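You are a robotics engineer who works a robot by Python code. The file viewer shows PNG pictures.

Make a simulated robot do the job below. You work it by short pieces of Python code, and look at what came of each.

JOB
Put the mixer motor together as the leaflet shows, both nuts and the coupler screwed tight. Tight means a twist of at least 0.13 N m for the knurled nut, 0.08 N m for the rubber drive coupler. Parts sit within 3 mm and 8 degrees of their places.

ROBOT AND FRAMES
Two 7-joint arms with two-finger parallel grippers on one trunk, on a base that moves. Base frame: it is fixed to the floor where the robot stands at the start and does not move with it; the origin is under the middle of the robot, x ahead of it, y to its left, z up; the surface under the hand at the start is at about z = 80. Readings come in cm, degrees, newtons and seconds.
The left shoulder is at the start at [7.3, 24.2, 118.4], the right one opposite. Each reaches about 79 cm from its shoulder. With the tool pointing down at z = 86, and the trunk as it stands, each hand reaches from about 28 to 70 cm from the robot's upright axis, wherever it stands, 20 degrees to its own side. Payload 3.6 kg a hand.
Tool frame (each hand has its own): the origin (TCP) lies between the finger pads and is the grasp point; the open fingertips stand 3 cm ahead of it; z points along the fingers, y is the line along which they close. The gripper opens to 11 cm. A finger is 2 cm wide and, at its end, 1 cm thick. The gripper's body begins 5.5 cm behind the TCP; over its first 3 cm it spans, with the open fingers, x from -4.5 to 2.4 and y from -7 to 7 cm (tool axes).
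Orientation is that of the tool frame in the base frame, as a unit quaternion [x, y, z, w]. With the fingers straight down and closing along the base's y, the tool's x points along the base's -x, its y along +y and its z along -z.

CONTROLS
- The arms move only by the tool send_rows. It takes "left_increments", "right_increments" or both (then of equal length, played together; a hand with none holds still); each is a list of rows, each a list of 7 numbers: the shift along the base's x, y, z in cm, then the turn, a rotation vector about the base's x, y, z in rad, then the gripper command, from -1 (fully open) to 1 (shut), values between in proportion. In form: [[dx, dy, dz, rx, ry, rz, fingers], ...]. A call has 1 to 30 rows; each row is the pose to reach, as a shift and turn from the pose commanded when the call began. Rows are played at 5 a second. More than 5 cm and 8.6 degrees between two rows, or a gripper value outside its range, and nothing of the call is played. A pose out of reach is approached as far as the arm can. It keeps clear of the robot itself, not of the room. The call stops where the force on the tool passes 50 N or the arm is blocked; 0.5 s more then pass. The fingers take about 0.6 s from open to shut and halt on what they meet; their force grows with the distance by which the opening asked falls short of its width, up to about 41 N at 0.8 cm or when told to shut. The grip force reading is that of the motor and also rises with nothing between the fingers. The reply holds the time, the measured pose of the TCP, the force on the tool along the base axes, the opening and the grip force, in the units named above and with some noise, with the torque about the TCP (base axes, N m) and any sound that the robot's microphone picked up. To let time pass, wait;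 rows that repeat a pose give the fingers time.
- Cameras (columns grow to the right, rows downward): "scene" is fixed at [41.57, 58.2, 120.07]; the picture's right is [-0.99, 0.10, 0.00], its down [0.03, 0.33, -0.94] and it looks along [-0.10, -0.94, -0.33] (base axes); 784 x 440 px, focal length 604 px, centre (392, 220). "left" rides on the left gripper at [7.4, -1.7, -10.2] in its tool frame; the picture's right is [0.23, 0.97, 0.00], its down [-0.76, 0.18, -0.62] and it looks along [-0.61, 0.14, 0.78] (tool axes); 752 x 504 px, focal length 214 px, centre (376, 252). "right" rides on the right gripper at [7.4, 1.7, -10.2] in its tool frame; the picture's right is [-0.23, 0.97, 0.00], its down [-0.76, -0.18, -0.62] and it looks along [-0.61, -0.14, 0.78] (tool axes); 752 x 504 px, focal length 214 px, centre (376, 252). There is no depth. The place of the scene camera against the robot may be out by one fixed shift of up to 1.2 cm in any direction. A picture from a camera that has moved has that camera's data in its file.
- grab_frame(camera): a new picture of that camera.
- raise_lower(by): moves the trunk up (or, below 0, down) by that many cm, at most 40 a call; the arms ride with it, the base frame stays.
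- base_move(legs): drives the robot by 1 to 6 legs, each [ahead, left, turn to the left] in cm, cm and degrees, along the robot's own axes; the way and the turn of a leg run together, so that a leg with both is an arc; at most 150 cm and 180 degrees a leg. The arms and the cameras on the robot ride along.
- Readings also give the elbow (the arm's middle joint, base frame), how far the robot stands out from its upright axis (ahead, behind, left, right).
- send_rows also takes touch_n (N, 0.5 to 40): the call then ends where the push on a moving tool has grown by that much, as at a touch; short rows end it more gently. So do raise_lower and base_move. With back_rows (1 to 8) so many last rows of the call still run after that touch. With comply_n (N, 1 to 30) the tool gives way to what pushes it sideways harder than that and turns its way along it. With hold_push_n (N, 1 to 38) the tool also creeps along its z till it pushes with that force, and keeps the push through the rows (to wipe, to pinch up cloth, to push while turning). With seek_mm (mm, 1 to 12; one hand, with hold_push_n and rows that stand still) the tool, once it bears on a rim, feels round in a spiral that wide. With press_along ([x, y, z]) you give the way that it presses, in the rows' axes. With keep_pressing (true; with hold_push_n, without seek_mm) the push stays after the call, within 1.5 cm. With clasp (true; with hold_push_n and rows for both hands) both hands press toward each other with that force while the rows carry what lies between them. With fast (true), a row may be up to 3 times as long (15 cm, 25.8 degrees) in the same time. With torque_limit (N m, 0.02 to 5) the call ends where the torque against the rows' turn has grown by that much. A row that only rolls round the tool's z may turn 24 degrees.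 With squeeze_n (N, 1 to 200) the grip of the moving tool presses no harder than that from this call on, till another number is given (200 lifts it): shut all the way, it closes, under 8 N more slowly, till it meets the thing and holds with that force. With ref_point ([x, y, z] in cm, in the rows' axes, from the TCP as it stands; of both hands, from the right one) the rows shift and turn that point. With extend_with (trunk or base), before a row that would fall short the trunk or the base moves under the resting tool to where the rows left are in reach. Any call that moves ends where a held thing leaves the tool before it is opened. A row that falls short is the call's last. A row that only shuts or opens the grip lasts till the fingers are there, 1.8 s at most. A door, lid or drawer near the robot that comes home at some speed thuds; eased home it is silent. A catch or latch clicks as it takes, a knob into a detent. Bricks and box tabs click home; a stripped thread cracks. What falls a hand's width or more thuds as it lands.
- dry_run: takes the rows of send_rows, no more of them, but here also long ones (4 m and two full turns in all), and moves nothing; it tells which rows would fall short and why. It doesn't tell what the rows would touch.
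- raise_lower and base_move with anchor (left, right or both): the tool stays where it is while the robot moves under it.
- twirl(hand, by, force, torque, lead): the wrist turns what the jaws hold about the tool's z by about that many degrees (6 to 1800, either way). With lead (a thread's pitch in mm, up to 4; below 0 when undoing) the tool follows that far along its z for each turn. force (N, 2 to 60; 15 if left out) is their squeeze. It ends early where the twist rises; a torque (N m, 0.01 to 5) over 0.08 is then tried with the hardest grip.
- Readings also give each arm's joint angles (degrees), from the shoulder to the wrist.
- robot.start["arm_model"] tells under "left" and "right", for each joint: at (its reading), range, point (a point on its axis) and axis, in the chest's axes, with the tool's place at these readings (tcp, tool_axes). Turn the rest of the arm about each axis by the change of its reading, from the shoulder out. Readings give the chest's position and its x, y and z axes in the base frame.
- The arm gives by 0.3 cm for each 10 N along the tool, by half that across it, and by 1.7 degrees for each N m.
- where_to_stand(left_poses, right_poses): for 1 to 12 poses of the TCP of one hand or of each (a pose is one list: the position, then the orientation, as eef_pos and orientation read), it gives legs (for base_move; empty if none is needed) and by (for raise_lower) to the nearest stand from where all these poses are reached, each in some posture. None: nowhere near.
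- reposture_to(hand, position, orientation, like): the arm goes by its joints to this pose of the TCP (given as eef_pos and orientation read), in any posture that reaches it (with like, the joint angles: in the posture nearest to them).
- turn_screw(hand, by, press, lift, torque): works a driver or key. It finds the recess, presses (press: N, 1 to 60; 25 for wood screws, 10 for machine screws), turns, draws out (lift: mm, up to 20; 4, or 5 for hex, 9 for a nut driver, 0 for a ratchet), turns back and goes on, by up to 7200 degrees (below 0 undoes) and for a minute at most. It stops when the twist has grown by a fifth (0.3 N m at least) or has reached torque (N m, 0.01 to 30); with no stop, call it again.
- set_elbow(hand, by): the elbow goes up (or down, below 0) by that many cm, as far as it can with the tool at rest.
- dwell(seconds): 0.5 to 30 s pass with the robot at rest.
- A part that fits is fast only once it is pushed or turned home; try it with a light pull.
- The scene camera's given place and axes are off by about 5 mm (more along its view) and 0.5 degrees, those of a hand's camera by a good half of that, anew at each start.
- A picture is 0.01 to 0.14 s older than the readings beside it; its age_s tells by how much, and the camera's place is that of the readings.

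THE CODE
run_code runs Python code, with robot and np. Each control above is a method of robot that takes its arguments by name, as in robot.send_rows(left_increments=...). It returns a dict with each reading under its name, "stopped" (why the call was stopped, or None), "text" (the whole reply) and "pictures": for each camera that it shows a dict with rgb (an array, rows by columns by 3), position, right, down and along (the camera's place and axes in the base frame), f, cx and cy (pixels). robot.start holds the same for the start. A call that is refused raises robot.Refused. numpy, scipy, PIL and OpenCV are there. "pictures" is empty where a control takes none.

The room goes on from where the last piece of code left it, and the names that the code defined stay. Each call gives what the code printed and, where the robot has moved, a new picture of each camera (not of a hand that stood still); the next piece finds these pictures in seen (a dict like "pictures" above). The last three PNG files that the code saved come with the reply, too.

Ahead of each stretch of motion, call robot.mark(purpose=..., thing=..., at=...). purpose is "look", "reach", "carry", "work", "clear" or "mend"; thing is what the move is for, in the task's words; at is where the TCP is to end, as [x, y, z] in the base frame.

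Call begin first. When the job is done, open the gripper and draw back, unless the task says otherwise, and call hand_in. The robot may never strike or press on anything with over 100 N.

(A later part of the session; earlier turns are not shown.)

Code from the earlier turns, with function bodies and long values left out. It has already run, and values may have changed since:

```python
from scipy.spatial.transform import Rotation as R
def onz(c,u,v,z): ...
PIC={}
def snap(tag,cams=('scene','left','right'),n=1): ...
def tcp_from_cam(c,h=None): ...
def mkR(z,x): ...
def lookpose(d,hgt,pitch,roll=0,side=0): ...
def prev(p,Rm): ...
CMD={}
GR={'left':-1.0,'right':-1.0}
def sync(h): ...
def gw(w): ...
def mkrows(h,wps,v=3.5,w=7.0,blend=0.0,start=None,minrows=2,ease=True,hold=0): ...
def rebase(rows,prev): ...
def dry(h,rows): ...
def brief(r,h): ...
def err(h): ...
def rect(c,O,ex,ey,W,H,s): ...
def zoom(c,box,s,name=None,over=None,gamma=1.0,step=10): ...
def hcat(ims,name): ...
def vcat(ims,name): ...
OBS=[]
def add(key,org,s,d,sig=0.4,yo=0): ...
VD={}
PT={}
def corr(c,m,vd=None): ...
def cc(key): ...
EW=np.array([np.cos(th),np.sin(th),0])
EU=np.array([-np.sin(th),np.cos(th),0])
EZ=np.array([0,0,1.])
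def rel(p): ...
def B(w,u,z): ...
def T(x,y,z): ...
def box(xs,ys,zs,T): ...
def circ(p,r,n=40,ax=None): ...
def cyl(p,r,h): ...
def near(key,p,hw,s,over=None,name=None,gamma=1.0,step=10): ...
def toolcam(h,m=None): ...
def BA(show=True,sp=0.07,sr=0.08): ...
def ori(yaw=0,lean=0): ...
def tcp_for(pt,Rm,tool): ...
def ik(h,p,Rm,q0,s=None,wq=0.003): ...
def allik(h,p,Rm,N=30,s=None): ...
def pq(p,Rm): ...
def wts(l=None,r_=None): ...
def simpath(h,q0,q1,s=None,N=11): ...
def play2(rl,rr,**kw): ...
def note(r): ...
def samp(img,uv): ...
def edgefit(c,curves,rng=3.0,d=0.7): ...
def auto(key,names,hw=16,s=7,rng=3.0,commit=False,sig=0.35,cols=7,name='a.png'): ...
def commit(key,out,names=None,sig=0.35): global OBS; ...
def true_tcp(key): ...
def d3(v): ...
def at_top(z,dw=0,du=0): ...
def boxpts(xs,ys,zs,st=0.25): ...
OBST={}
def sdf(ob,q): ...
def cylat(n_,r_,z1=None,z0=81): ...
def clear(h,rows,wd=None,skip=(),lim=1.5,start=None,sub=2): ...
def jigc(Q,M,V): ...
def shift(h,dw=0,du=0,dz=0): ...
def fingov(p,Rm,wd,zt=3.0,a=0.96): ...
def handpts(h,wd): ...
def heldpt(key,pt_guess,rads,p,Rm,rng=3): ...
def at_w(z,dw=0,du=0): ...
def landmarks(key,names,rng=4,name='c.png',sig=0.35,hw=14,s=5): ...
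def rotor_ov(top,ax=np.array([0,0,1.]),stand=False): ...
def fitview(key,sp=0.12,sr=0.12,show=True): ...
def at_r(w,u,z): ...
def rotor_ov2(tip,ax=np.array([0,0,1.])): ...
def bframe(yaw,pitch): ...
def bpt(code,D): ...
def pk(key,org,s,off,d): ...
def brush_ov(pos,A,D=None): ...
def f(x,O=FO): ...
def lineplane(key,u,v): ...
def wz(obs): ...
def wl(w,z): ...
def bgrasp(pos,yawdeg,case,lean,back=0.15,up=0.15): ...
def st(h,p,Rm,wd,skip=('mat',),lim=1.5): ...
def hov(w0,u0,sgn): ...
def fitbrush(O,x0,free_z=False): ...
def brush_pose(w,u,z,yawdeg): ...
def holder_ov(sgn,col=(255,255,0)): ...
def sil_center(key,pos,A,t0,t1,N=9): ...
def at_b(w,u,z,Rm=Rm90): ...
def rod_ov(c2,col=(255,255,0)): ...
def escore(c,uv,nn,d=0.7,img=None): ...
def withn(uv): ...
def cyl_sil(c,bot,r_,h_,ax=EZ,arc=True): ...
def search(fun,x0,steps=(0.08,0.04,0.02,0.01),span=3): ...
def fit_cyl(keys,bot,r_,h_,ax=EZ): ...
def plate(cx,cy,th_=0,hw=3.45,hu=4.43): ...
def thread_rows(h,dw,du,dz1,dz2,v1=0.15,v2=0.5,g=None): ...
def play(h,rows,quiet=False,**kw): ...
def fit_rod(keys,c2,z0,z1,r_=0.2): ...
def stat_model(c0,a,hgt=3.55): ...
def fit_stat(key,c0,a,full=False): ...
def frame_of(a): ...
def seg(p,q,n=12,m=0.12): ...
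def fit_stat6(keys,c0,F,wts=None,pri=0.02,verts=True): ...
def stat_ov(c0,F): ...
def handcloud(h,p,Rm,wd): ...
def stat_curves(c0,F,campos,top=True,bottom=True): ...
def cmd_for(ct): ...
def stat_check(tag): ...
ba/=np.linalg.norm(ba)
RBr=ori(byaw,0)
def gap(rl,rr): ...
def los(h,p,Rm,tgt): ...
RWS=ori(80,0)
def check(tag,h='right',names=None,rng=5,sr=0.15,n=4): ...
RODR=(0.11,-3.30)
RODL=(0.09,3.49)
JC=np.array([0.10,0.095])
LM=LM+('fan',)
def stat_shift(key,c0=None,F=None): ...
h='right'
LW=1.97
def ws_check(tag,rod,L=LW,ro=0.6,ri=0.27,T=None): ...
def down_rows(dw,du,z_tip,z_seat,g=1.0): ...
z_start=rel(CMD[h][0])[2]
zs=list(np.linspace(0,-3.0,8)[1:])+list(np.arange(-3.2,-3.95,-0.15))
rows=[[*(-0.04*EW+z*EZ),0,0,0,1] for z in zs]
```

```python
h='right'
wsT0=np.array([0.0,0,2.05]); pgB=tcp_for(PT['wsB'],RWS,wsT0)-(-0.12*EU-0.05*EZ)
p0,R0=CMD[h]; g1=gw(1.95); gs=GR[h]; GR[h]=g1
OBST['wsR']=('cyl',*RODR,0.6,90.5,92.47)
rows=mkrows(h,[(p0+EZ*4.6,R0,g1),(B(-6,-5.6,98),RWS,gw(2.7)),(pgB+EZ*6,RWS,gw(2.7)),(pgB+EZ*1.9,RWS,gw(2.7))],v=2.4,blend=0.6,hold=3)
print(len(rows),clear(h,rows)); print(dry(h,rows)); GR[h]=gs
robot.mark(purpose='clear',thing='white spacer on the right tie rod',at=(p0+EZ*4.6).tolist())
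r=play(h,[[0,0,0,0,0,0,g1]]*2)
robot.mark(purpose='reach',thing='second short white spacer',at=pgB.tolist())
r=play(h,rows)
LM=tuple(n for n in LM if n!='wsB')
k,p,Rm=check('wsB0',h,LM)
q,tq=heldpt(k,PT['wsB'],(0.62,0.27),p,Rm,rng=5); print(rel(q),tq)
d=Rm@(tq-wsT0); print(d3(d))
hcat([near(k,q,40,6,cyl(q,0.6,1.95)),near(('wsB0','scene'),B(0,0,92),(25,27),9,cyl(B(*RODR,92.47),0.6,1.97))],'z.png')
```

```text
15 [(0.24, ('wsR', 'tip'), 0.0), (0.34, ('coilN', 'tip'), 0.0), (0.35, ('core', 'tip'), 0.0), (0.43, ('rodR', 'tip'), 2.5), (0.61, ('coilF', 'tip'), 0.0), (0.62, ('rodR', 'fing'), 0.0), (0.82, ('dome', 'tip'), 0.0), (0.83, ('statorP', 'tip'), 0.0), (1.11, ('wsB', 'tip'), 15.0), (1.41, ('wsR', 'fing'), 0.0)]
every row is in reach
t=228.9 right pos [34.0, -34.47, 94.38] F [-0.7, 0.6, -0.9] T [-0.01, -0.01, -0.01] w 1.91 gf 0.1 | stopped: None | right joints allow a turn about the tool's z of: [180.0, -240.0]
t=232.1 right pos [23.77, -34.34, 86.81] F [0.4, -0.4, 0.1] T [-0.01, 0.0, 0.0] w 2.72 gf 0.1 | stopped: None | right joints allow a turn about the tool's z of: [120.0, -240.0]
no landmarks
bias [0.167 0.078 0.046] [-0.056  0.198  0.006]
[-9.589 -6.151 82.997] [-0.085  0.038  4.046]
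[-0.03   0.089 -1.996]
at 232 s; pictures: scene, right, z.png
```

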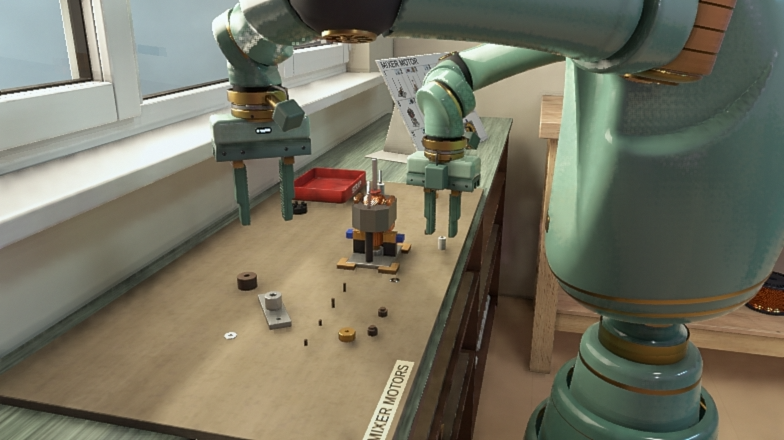

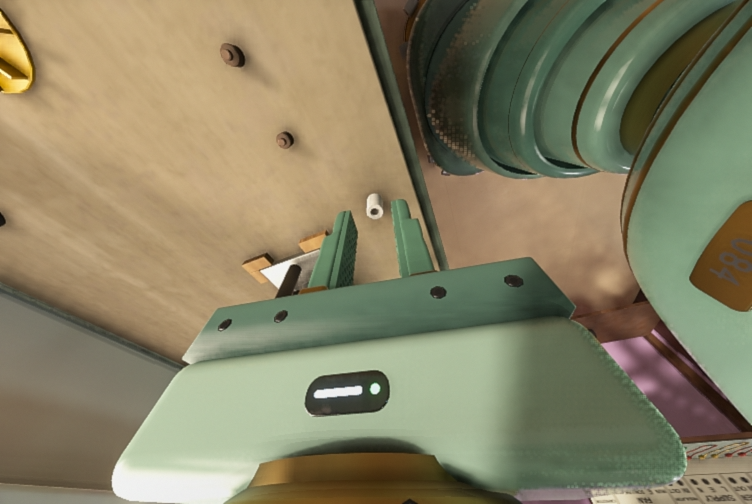

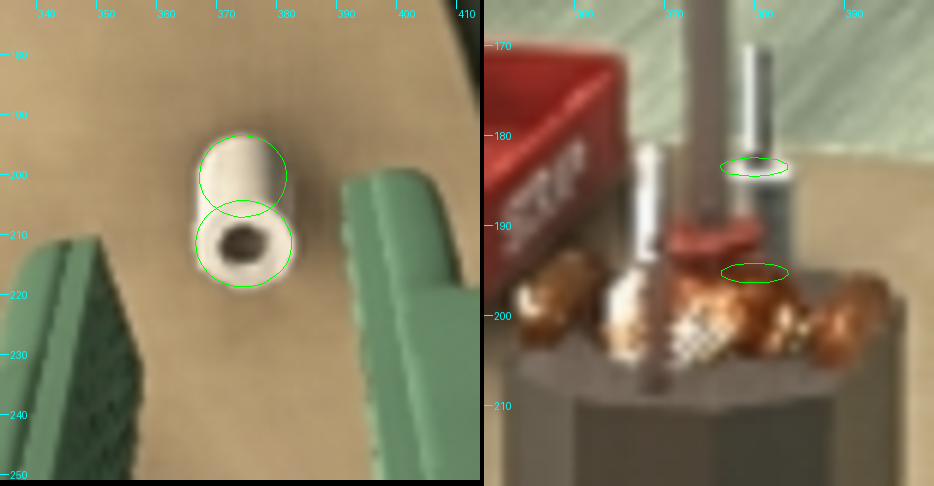

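```python
r=play(h,mkrows(h,[(CMD[h][0]+d-0.05*EU,None,gw(2.3))],v=0.8,hold=1))
r=play(h,[[0,0,0,0,0,0,1]]*3,squeeze_n=15)
k,p,Rm=check('wsB1',h,LM)
q,tq=heldpt(k,p+Rm@np.array([0,-0.05,2.07]),(0.62,0.27),p,Rm); print(rel(q),tq)
assert abs(r['right_gripper_width']-1.13)<0.08 and abs(tq[0])<0.35
wsT=np.array([tq[0],-0.06,2.07]); del OBST['wsB']
# bias of the tracked command at the rod, from the last placing
tgt=tcp_for(B(*RODL,94.62+0.4+LW),RWS,wsT)-(0.0*EW-0.05*EU-0.03*EZ)
p0,R0=CMD[h]; w_,u_,z_=rel(tgt)
rows=mkrows(h,[(p0+EZ*3,RWS,1),(B(w_-4.5,u_-1.2,z_+0.7),RWS,1),(tgt+EZ*0.7,RWS,1),(tgt,RWS,1)],v=2.3,blend=0.6,hold=3)
cl=clear(h,rows,wd=1.15); print(len(rows),cl); print(dry(h,rows))
assert all(c_[0]>0.5 for c_ in cl)
robot.mark(purpose='carry',thing='second short white spacer onto the left tie rod',at=tcp_for(B(*RODL,92.47),RWS,wsT).tolist())
r=play(h,rows)
keys,q,ss=ws_check('wsB2',RODL)
print(rel(fit_cyl(keys,q-EZ*LW,0.6,0.75)))
```

```text
t=233.4 right pos [23.91, -34.22, 84.92] F [-0.4, -0.1, -0.1] T [-0.02, 0.04, 0.03] w 2.33 gf 0.0 | stopped: None | right joints allow a turn about the tool's z of: [120.0, -230.0]
t=235.0 right pos [23.86, -34.24, 84.87] F [0.2, 0.1, -0.6] T [-0.03, 0.01, 0.01] w 1.14 gf 14.9 | stopped: None | right joints allow a turn about the tool's z of: [120.0, -230.0]
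no landmarks
bias [ 0.044 -0.    -0.024] [-0.015  0.03   0.191]
[-9.61  -6.16  82.907] [-0.132 -0.075  2.07 ]
16 [(0.8, ('mat', 'tip'), 0.0), (0.89, ('statorP', 'body'), 0.0), (1.25, ('shaft', 'tip'), 11.0), (1.3, ('rodL', 'tip'), 13.0), (1.5, ('rodR', 'body'), 3.5)]
every row is in reach
t=238.3 right pos [36.28, -28.34, 98.98] F [-1.0, 0.3, 0.1] T [0.01, 0.03, 0.0] w 1.14 gf 15.7 | stopped: None | right joints allow a turn about the tool's z of: [170.0, -250.0]
('wsB2', 'right') vd [-0.033 -0.154 -0.05 ] {'swA': [-0.0, -0.2]}
bias [ 0.048 -0.101 -0.005] [-0.074  0.113  0.151]
stator seems shifted [0.03 0.03]
top [ 0.178  3.521 97.015] [-0.224 -0.089  2.07 ]
offset to go (own camera) [-0.058 -0.001]
[ 0.068  3.371 95.275]
at 238 s; pictures: scene, right, z.png
```

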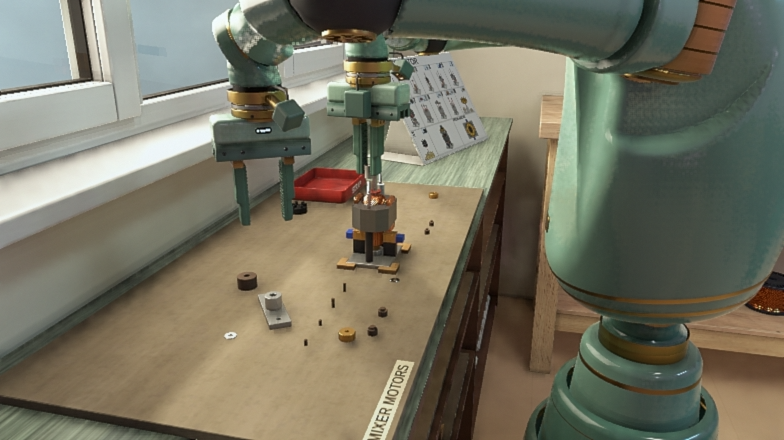

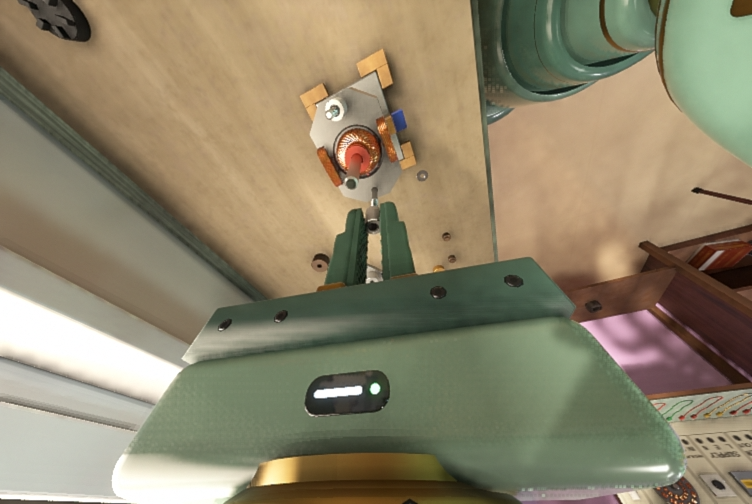

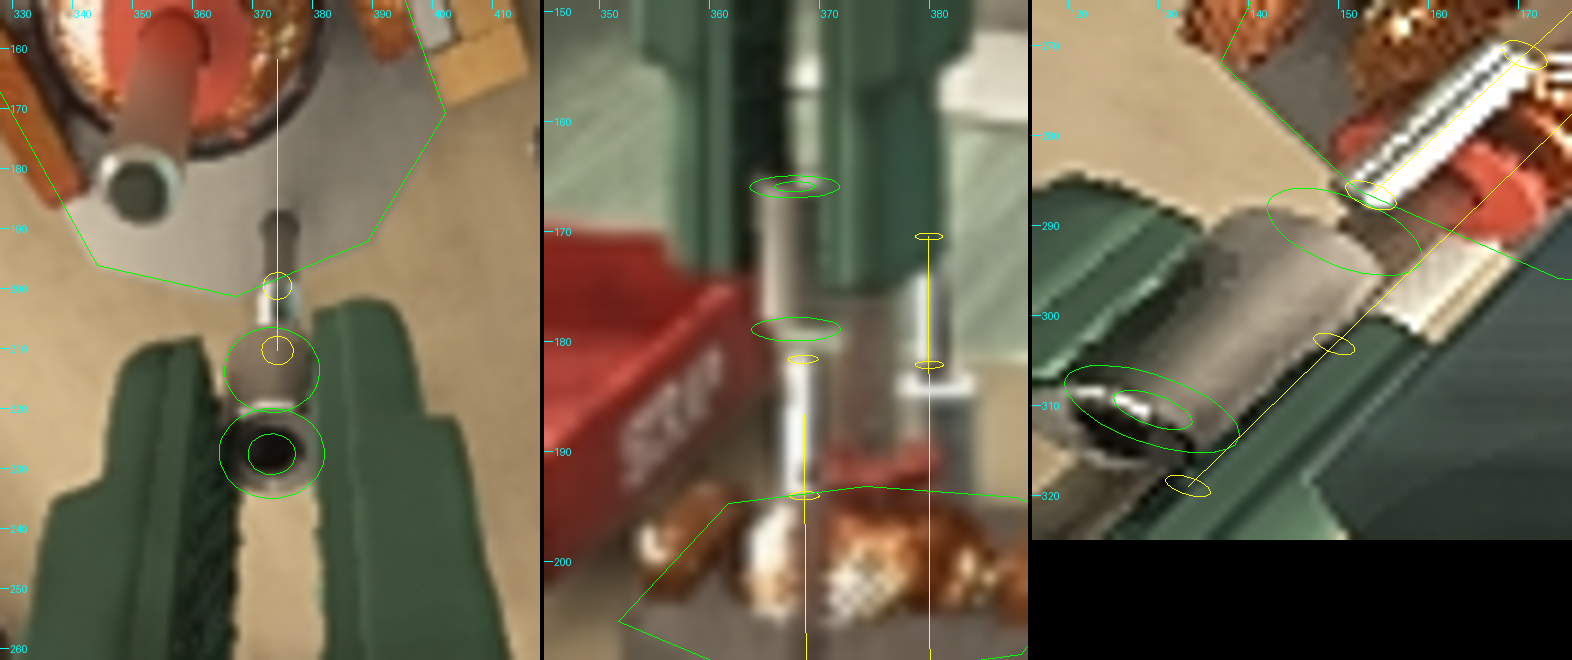

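```python
z_start=rel(CMD[h][0])[2]
rows=down_rows(-0.05,0.01,-0.45,-(95.08-90.5)); print(len(rows))
r=play(h,rows,touch_n=3)
print(rel(CMD[h][0]), rel(CMD[h][0])[2]-z_start)
keys,q,ss=ws_check('wsB3',RODL)
```

```text
19
t=240.2 right pos [36.14, -28.48, 98.53] F [-1.5, 0.4, 2.0] T [0.01, -0.01, -0.01] w 1.14 gf 15.6 | stopped: stopped in row 7 (right hand): the force on the tool changed by as much as was asked; the commanded pose now lies on the row's line, as far along as the tool got | right joints allow a turn about the tool's z of: [170.0, -240.0] / stopped in row 7 (right hand): the force on the tool changed by as much as was asked; the commanded pose now lies on the row's line, as far along as the tool got
[-0.003  3.457 98.647] -0.4428216589038527
('wsB3', 'right') vd [-0.031 -0.145 -0.049] {'swA': [-0.0, -0.1]}
bias [-0.036 -0.165 -0.064] [-0.116  0.021  0.017]
stator seems shifted [0.   0.03]
top [ 0.088  3.5   96.513] [-0.231 -0.091  2.07 ]
offset to go (own camera) [0.002 0.02 ]
at 240 s; pictures: scene, right, z.png
```

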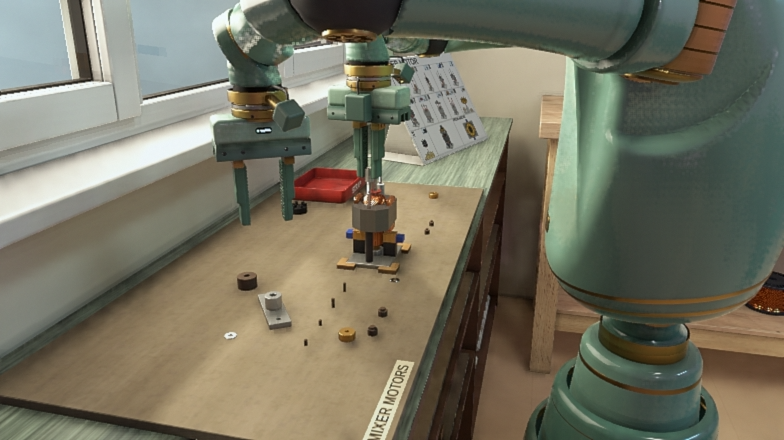

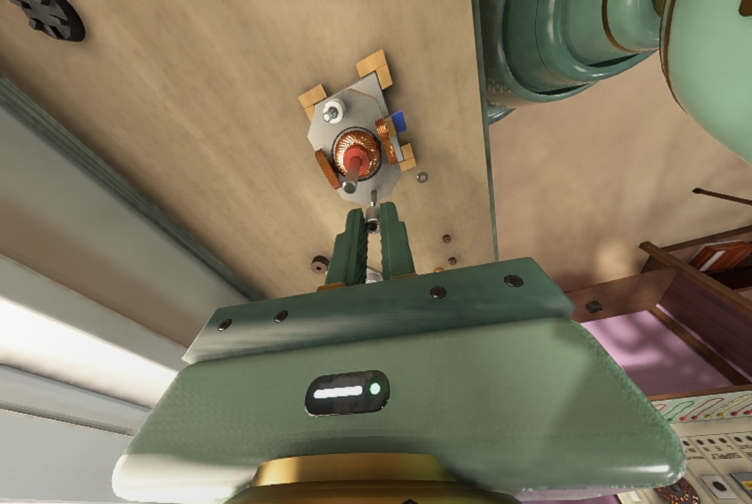

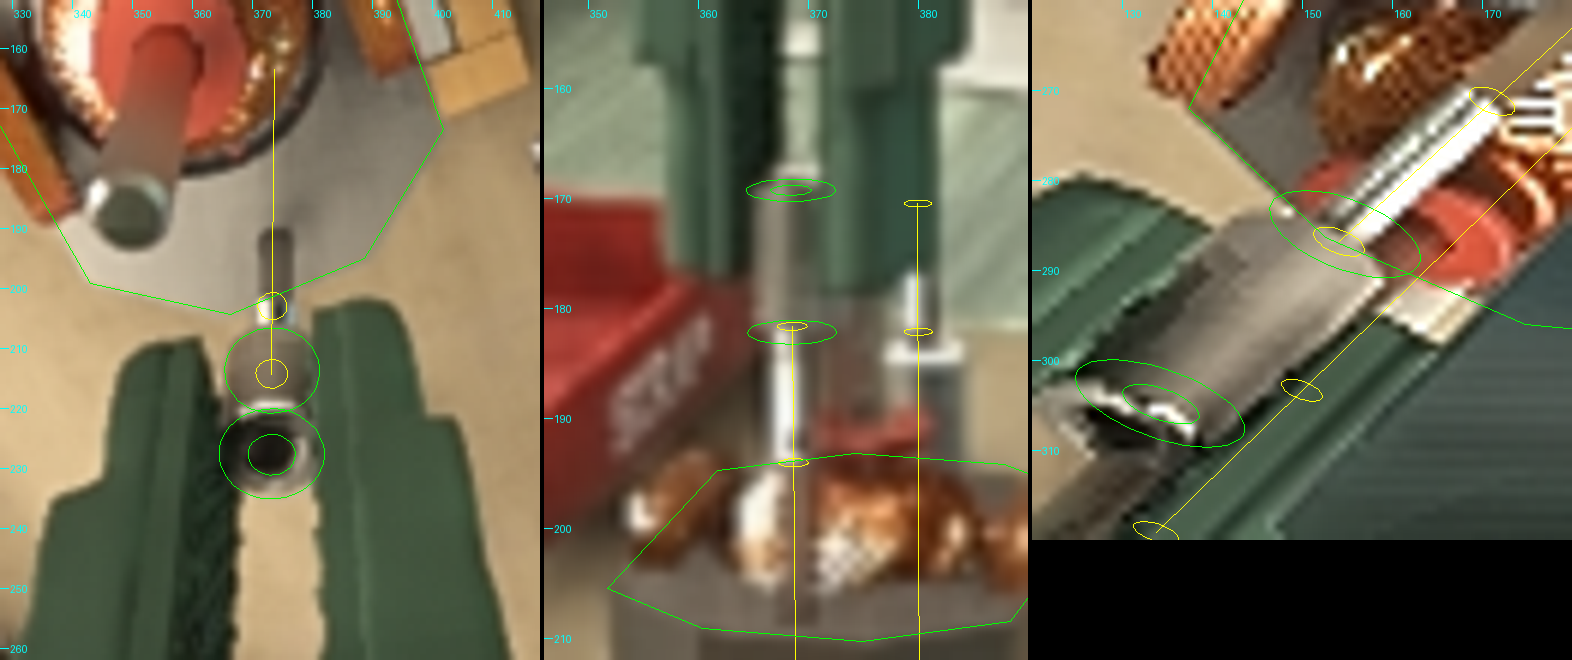

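```python
z_start=rel(CMD[h][0])[2]
def sweep_rows(dw,du,over=1.4,push=0.06,depth=1.3,g=1.0):
    pts=[(0,0,-push*0.6)]+[(dw*f_,du*f_,-push) for f_ in np.linspace(0,over,5)[1:]]+[(dw*over,du*over,-push-0.02),(dw*1.1,du*1.1,-push-0.09),(dw,du,-0.3),(dw,du,-0.5),(dw,du,-0.9),(dw,du,-depth)]
    return np.array([[*(a*EW+b*EU+c*EZ),0,0,0,g] for a,b,c in pts])
r=play(h,sweep_rows(-0.02,0.09),touch_n=4)
print(rel(CMD[h][0]), rel(CMD[h][0])[2]-z_start)
if not r['stopped']:
    zs=list(np.linspace(0,-2.35,6)[1:])+list(np.arange(-2.55,-3.3,-0.15))
    r=play(h,[[0,0,z,0,0,0,1] for z in zs],touch_n=3)
    print(rel(CMD[h][0]), rel(CMD[h][0])[2]-z_start)
keys,q,ss=ws_check('wsB4',RODL)
```

```text
t=242.8 right pos [36.23, -28.3, 97.21] F [1.5, 0.1, 0.6] T [0.02, -0.03, -0.01] w 1.14 gf 15.5 | stopped: None | right joints allow a turn about the tool's z of: [180.0, -240.0]
[-0.023  3.547 97.347] -1.2999999999999972
t=243.8 right pos [36.15, -28.23, 97.13] F [1.0, 0.1, -0.9] T [0.02, -0.06, 0.0] w 1.14 gf 15.8 | stopped: stopped in row 2 (right hand): the force on the tool changed by as much as was asked; the commanded pose now lies on the row's line, as far along as the tool got | right joints allow a turn about the tool's z of: [180.0, -240.0] / stopped in row 2 (right hand): the force on the tool changed by as much as was asked; the commanded pose now lies on the row's line, as far along as the tool got
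[-0.059  3.556 97.289] -1.3585044525933938
('wsB4', 'right') vd [-0.003 -0.111 -0.042] {'swA': [-0.0, -0.1]}
bias [-0.004 -0.126 -0.053] [-0.088  0.001  0.007]
stator seems shifted [-0.01  0.04]
top [ 0.097  3.638 95.166] [-0.233 -0.119  2.07 ]
offset to go (own camera) [-0.017 -0.108]
at 244 s; pictures: scene, right, z.png
```

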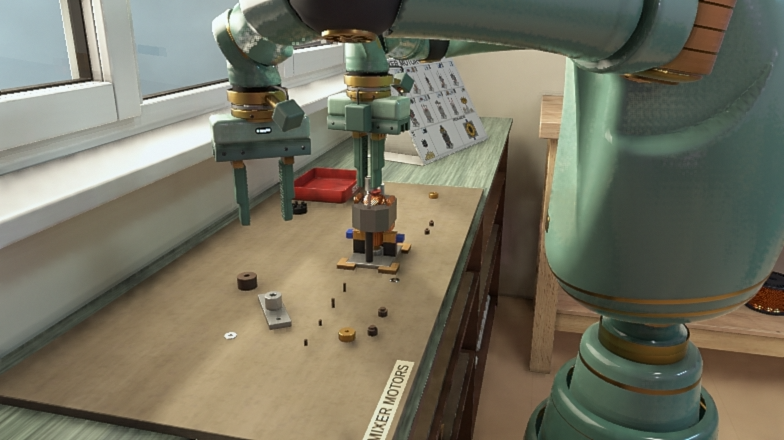

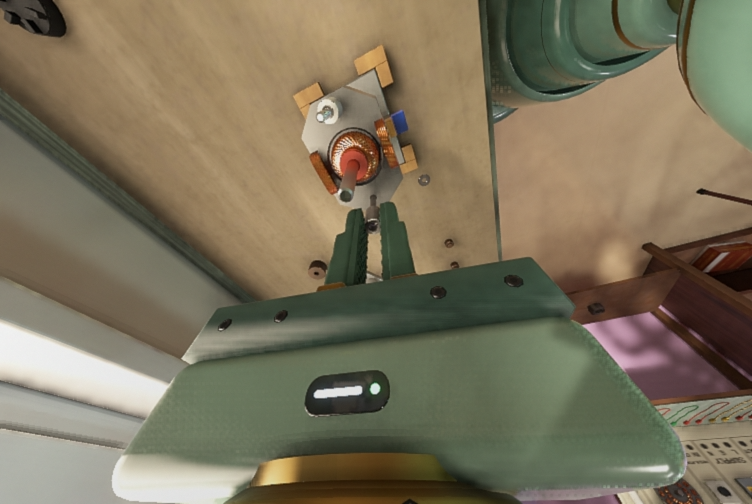

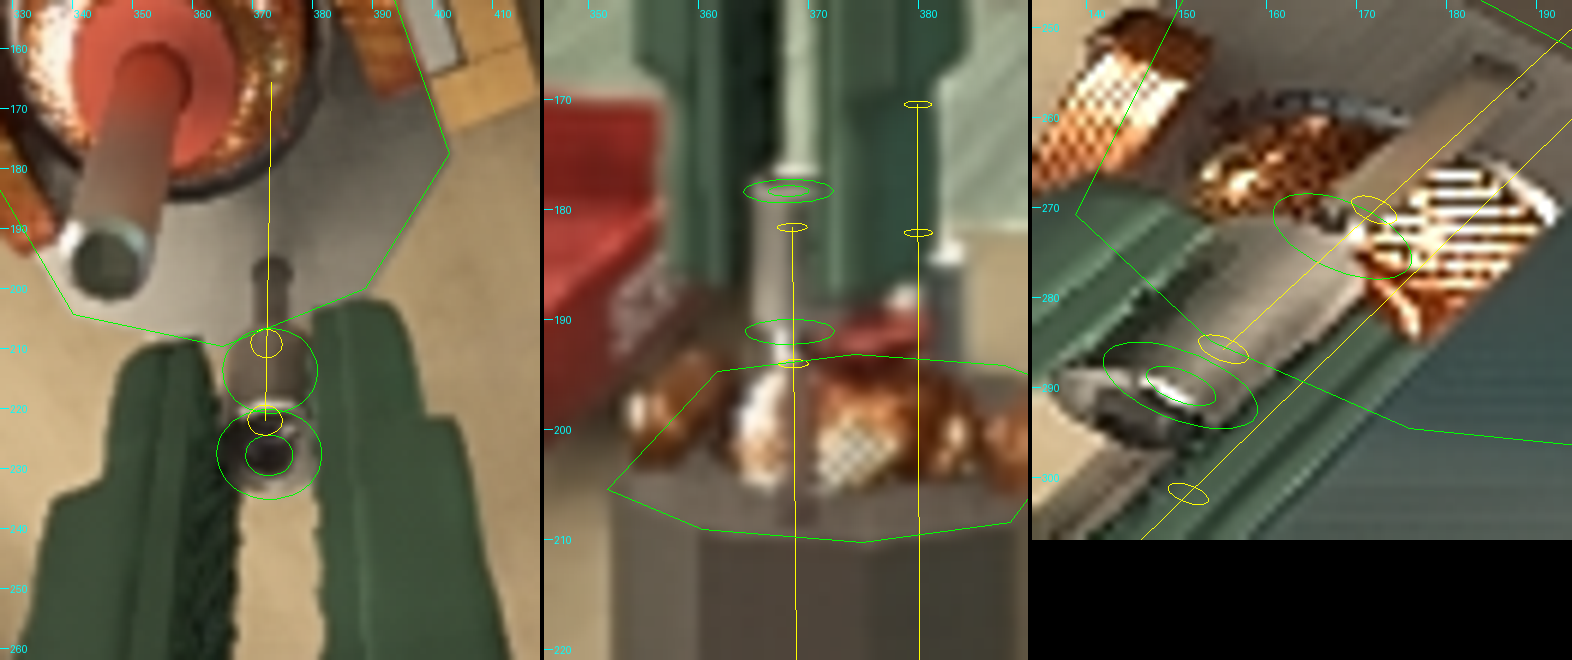

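```python
z_start=rel(CMD[h][0])[2]
zs=[0,-0.15]+list(np.linspace(-0.15,-2.3,6)[1:])+list(np.arange(-2.5,-3.25,-0.15))
r=play(h,[[*(0.06*EW-0.03*EU+z*EZ),0,0,0,1] for z in zs],touch_n=4)
print(rel(CMD[h][0]), rel(CMD[h][0])[2]-z_start)
keys,q,ss=ws_check('wsB5',RODL)
```

```text
t=245.8 right pos [36.14, -28.32, 95.57] F [1.1, 1.9, -0.2] T [0.11, -0.03, 0.01] w 1.14 gf 15.3 | stopped: stopped in row 7 (right hand): the force on the tool changed by as much as was asked; the commanded pose now lies on the row's line, as far along as the tool got | right joints allow a turn about the tool's z of: [180.0, -240.0] / stopped in row 7 (right hand): the force on the tool changed by as much as was asked; the commanded pose now lies on the row's line, as far along as the tool got
[ 0.101  3.531 95.547] -1.741872975550109
('wsB5', 'right') vd [-0.098 -0.062 -0.019] {'swA': [0.1, -0.1]}
bias [-0.112 -0.068 -0.027] [-0.045  0.057  0.028]
stator seems shifted [-0.02  0.06]
top [ 0.081  3.561 93.45 ] [-0.112 -0.076  2.07 ]
offset to go (own camera) [-0.011 -0.011]
at 246 s; pictures: scene, right, z.png
```

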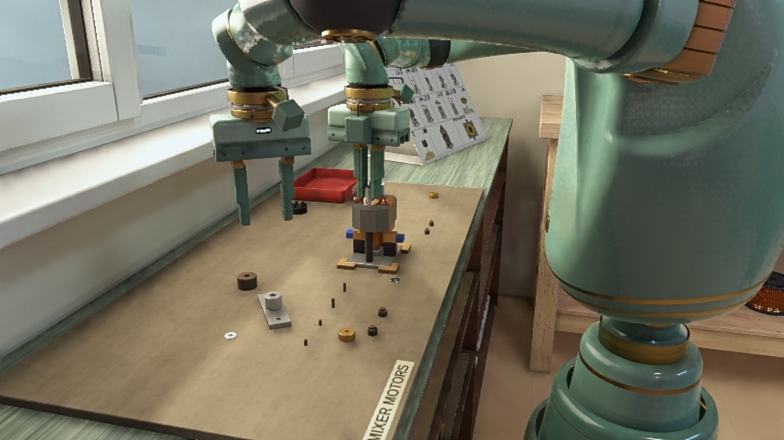

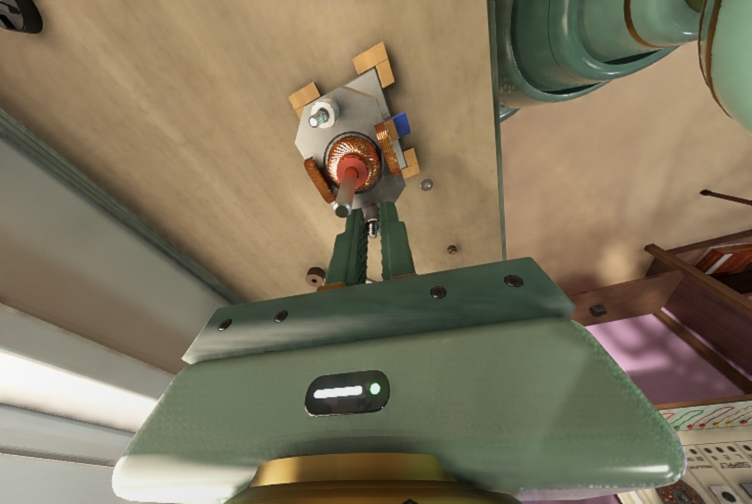

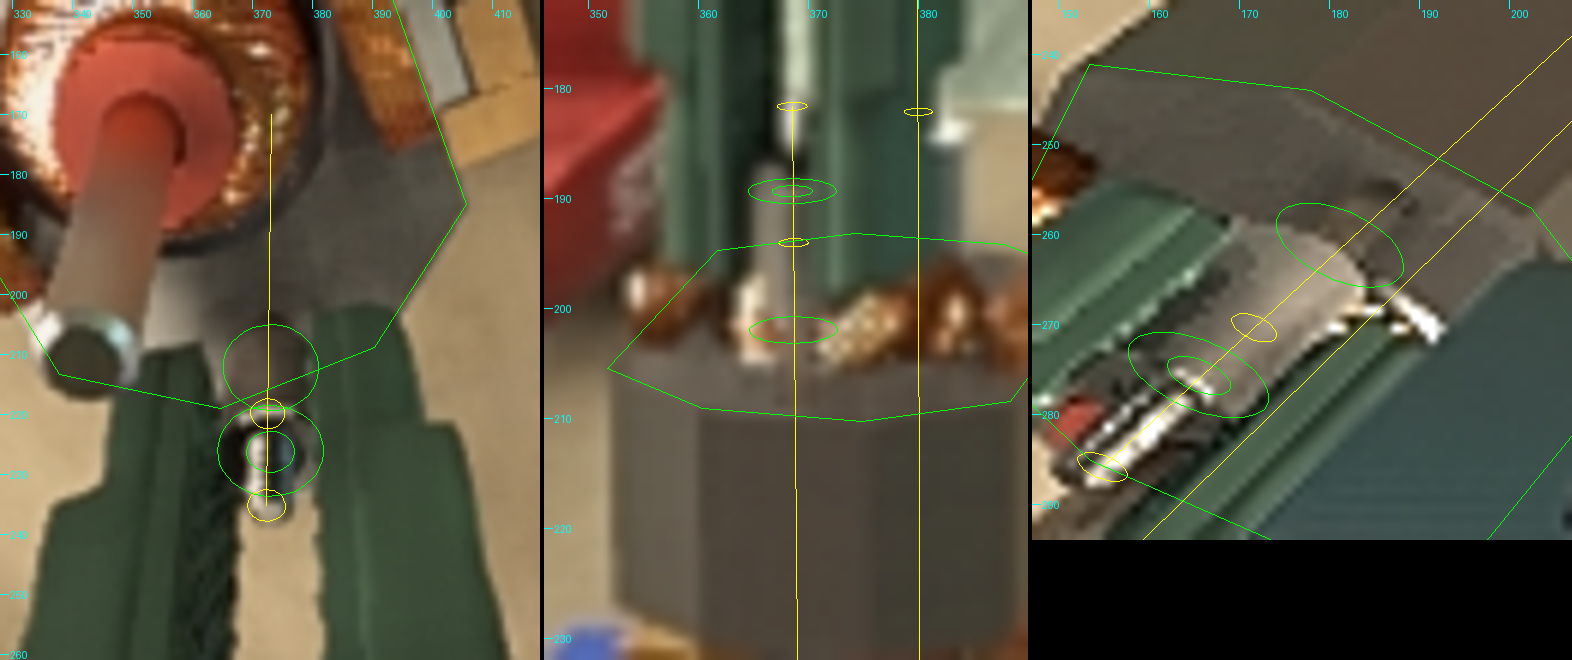

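```python
h='right'
OBST['wsL']=('cyl',*RODL,0.6,90.5,92.47)
p0,R0=CMD[h]; g1=gw(2.0); gs=GR[h]; GR[h]=g1
Rp=PIC['st3','right']; pkR,RpR=tcp_from_cam(Rp,'right'); pkR=pkR+EU*2
print(rel(pkR))
rr=mkrows(h,[(p0+EZ*6.2,R0,g1),(B(-1.5,-6,102),R.from_rotvec(R.from_matrix(RpR@R0.T).as_rotvec()*0.35).as_matrix()@R0,g1),(pkR,RpR,gw(2.6))],v=2.8,blend=0.6)
print(len(rr),clear(h,rr)); print(dry(h,rr)); GR[h]=gs
BC=(PT['brL']+PT['brR'])/2; print(rel(BC),rel(PT['boss']))
bT=np.array([0,0,3.2-0.7])     # centre of the plate's top in the tool frame
pgb=tcp_for(BC,RBr,bT)
rl=mkrows('left',[(pgb+EZ*3.2,RBr,gw(4.0))],v=1.2,hold=3)
print(len(rl),clear('left',rl)); print(dry('left',rl))
rl=np.vstack([[[0,0,0,0,0,0,GR['left']]]*(len(rr)+1-len(rl)),rl]) if len(rr)+1>len(rl) else rl
robot.mark(purpose='clear',thing='white spacer on the left tie rod',at=pkR.tolist())
r=play(h,[[0,0,0,0,0,0,g1]]*3)
snap('wsB6',n=2)
im=near(('wsB6','scene'),B(*RODL,92),(25,27),9,cyl(B(*RODL,92.47),0.6,1.97))
robot.mark(purpose='reach',thing='bridge',at=pgb.tolist())
r=play2(rl,rr)
h='left'
k,p,Rm=check('br0',h,LM)
landmarks(('br0','right'),LM,name=None); fitview(('br0','right'))
ov=cyl(B(*RODL,92.47),0.6,1.97)+cyl(B(*RODR,92.47),0.6,1.97)+[circ(B(*JC,92.2),1.0)]+rod_ov(RODL)+rod_ov(RODR)
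hcat([im,near(('br0','scene'),B(0,0,92),(25,27),9,ov),near(('br0','right'),B(0,0,92),(70,40),6,ov)],'z2.png')
near(k,BC,(70,80),6,[circ(PT['boss'],1.05),circ(PT['boss'],0.45),circ(PT['brL'],0.28),circ(PT['brR'],0.28)],'z.png')
print(Rm.T@(BC-p),Rm.T@ba)
```

```text
[ -2.92  -21.058  94.854]
16 [(0.4, ('wsL', 'tip'), 0.0), (0.78, ('rodL', 'tip'), 1.5), (0.81, ('rodL', 'fing'), 0.0), (0.98, ('coilF', 'tip'), 0.0), (1.22, ('dome', 'tip'), 0.0), (1.27, ('shaft', 'tip'), 3.5), (1.34, ('coilN', 'tip'), 0.0), (1.41, ('core', 'tip'), 0.0)]
every row is in reach
[ 8.15  21.288 81.783] [ 8.122 21.284 83.571]
13 [(1.2, ('boss', 'tip'), 13.0)]
every row is in reach
t=246.5 right pos [36.19, -28.38, 95.51] F [-1.6, -0.1, 0.2] T [-0.03, -0.01, -0.01] w 2.05 gf 0.1 | stopped: None | right joints allow a turn about the tool's z of: [180.0, -240.0]
t=250.1 left pos [50.09, -14.09, 87.41] F [-0.7, 0.2, 0.1] T [0.0, 0.03, 0.0] w 4.09 gf 0.1 | stopped: None | left joints allow a turn about the tool's z of: [200.0, -160.0] / right joints allow a turn about the tool's z of: [120.0, -290.0]
t=250.1 right pos [25.17, -50.63, 94.94] F [0.3, -0.1, 0.2] T [0.01, 0.03, -0.01] w 2.56 gf 0.0 | stopped: None | left joints allow a turn about the tool's z of: [200.0, -160.0] / right joints allow a turn about the tool's z of: [120.0, -290.0]
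('br0', 'left') vd [-0.034  0.071 -0.034] {'nutR': [-0.2, -0.3], 'brL': [0.0, 0.8], 'swB': [0.0, -0.6]}
bias [ 0.048  0.082 -0.05 ] [ 0.111  0.038 -0.749]
('br0', 'right') vd [ 0.014 -0.079  0.084] {'nutR': [-0.1, 0.1], 'swA': [0.3, -0.0], 'boss': [0.9, -0.5], 'brR': [-0.2, 0.2], 'nutL': [-0.0, -0.0], 'swB': [-0.2, 0.3], 'stand': [-0.4, -0.2]}
[-0.053 -0.088  5.65 ] [ 1.    -0.013  0.002]
at 250 s; pictures: scene, right, left, z2.png, z.png
```

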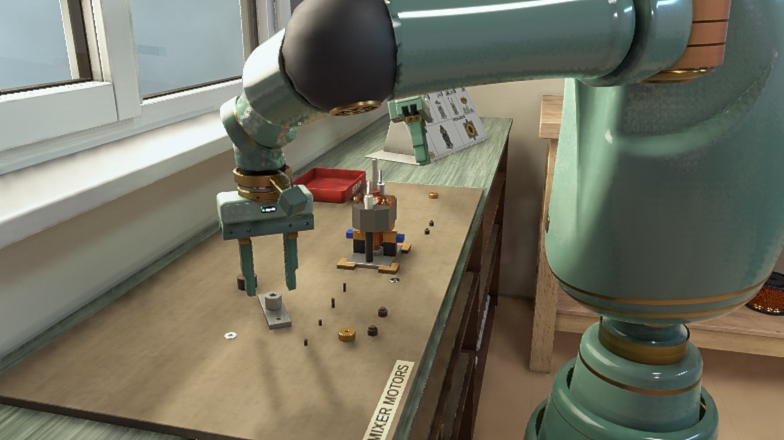

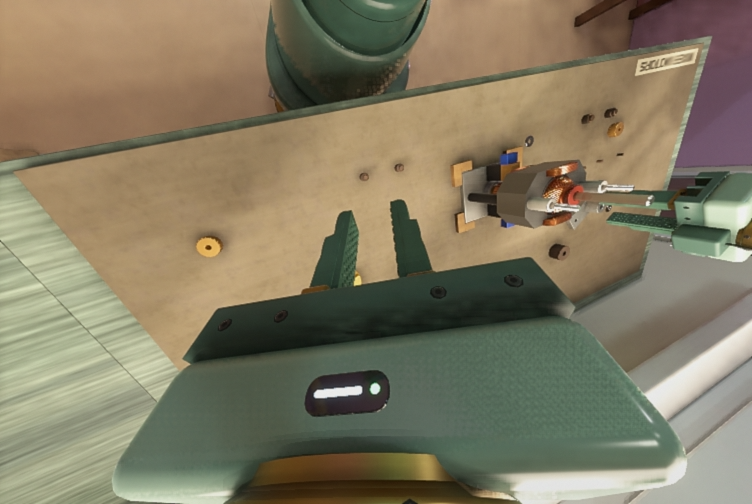

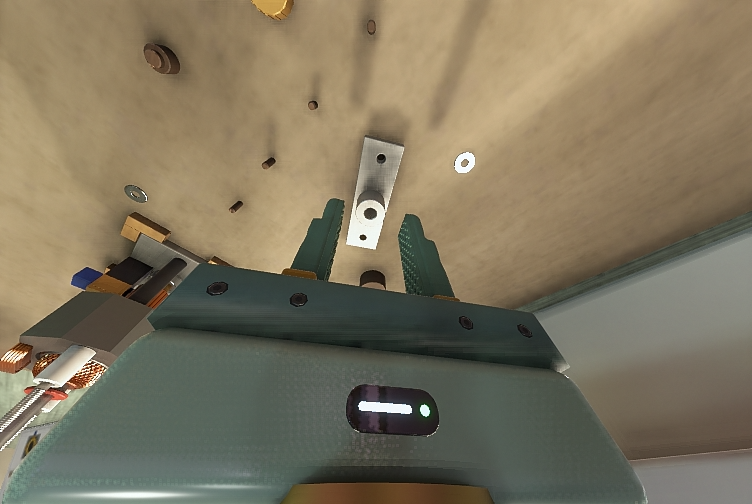

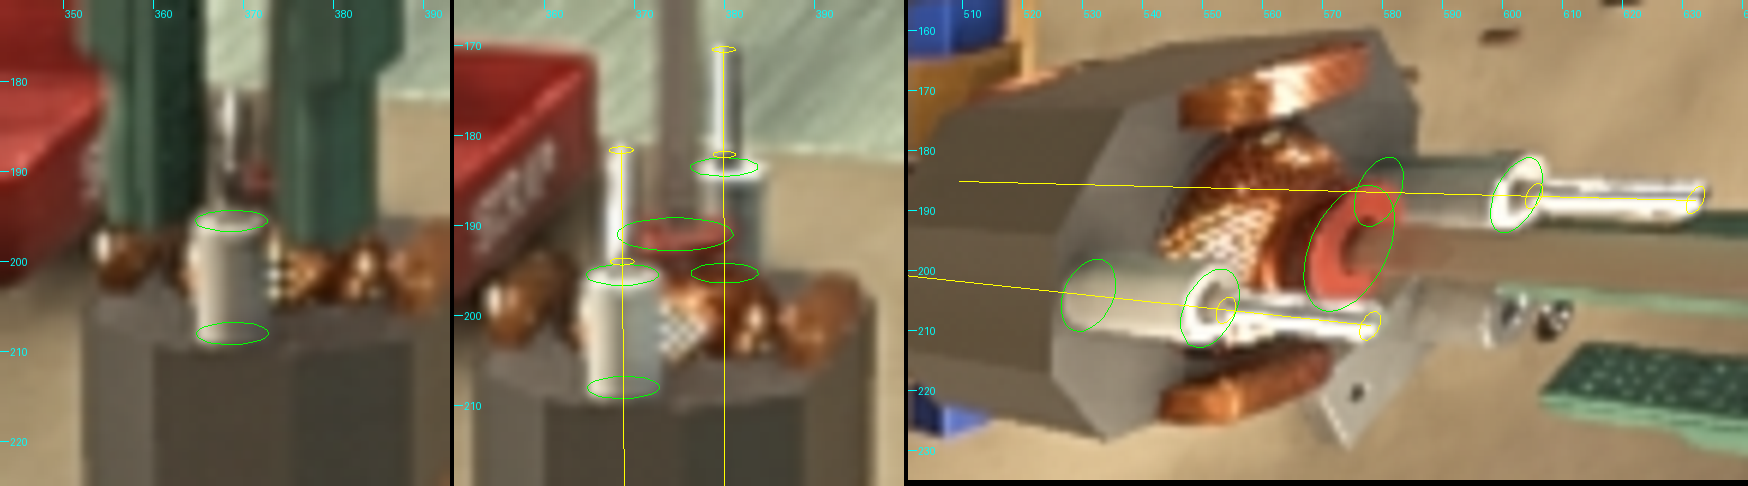

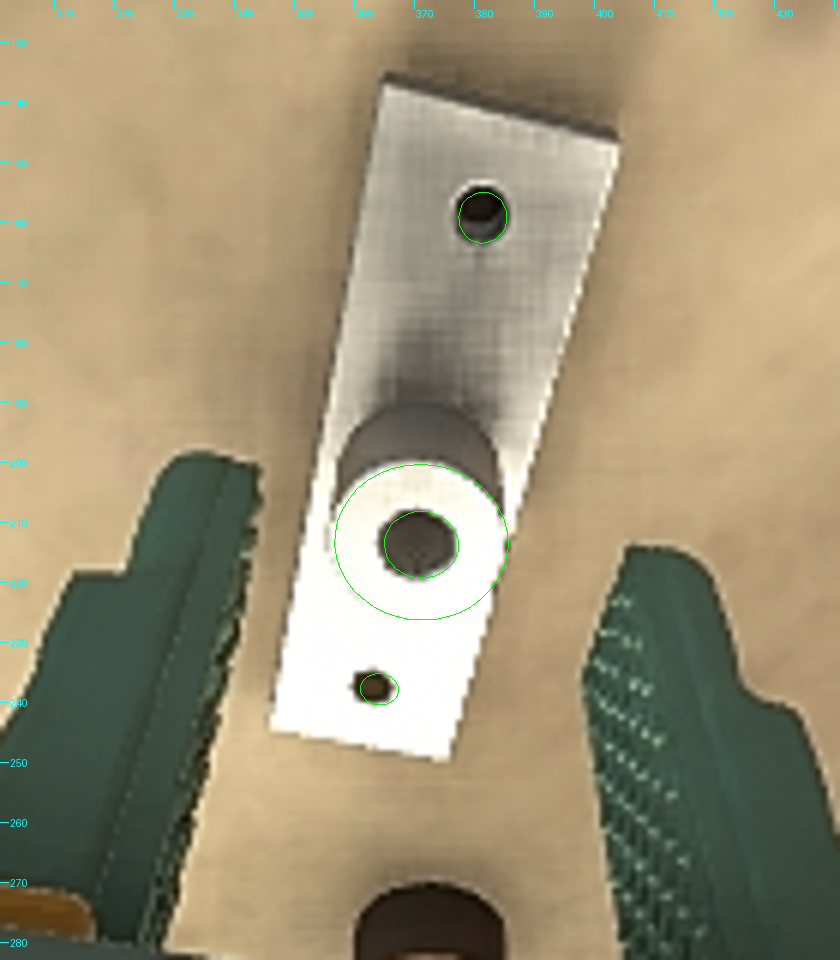

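```python
h='left'
OBS[:]=[o for o in OBS if not(o[0]==k and o[1]=='nutR')]; VD.pop(k,None)
landmarks(k,('brL','swB','swA','brR','boss'),name=None); p,Rm=fitview(k); tq=Rm.T@(BC-p); print(tq,Rm.T@ba)
d=Rm@(tq-bT)+EZ*0.02; print(d3(d))
r=play(h,mkrows(h,[(CMD[h][0]+d,None,gw(3.6))],v=0.8,hold=1),touch_n=5)
r=play(h,[[0,0,0,0,0,0,1]]*3,squeeze_n=28)
LM=tuple(n for n in LM if n not in('boss','brL','brR','nutR'))
k,p,Rm=check('br1',h,LM)
def br_curves(c0,F):
    P=lambda x,y,z:c0+F@np.array([x,y,z])
    return [circ(P(3.39,0,0),0.29,24,F),circ(P(-3.39,0,0),0.29,24,F),circ(P(0,0,1.79),0.46,30,F),seg(P(4.43,-1.26,0),P(4.43,1.26,0)),seg(P(-4.43,-1.26,0),P(-4.43,1.26,0)),seg(P(4.43,1.26,0),P(1.8,1.26,0)),seg(P(4.43,-1.26,0),P(1.8,-1.26,0))]
def br_ov(c0,F):
    P=lambda x,y,z:c0+F@np.array([x,y,z]); rect=np.array([P(4.43,-1.26,0),P(4.43,1.26,0),P(-4.43,1.26,0),P(-4.43,-1.26,0),P(4.43,-1.26,0)])
    return br_curves(c0,F)[:3]+[rect,(rect-F[:,2]*0.79,(0,160,255)),circ(P(0,0,1.79),1.05,40,F)]
c=cc(k)
F0=frame_of(ba)
print([np.round(F0.T@(onz(cc(('br0','left')),*uv,81.783)-BC),2) for uv in[(364.8,137),(404.3,147.7),(345.5,244.5),(375.7,249.7)]])
near(k,BC,(70,80),6,br_ov(BC,F0),'z.png')
```

```text
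('br0', 'left') vd [-0.041  0.053 -0.028] {'brL': [0.1, 0.2], 'swB': [-0.1, -0.2], 'swA': [-0.0, -0.1]}
[-0.019 -0.131  5.672] [ 1.    -0.002 -0.001]
[-0.099 -0.093 -3.152]
t=252.0 left pos [49.93, -14.25, 84.25] F [-0.2, -0.5, 0.1] T [0.03, 0.0, -0.01] w 3.61 gf 0.1 | stopped: None | left joints allow a turn about the tool's z of: [200.0, -160.0]
t=253.3 left pos [49.91, -14.27, 84.29] F [1.0, 0.2, 1.9] T [0.04, -0.04, 0.0] w 2.75 gf 24.5 | stopped: None | left joints allow a turn about the tool's z of: [200.0, -160.0]
('br1', 'left') vd [-0.108  0.052  0.025] {'swA': [-0.0, -0.1], 'swB': [0.0, 0.0]}
bias [0.157 0.039 0.037] [ 0.008  0.167 -0.086]
[array([4.46, 1.4 , 0.  ]), array([ 4.42, -1.34,  0.  ]), array([-4.53,  1.45,  0.  ]), array([-4.52, -1.37,  0.  ])]
at 253 s; pictures: scene, left, z.png
```

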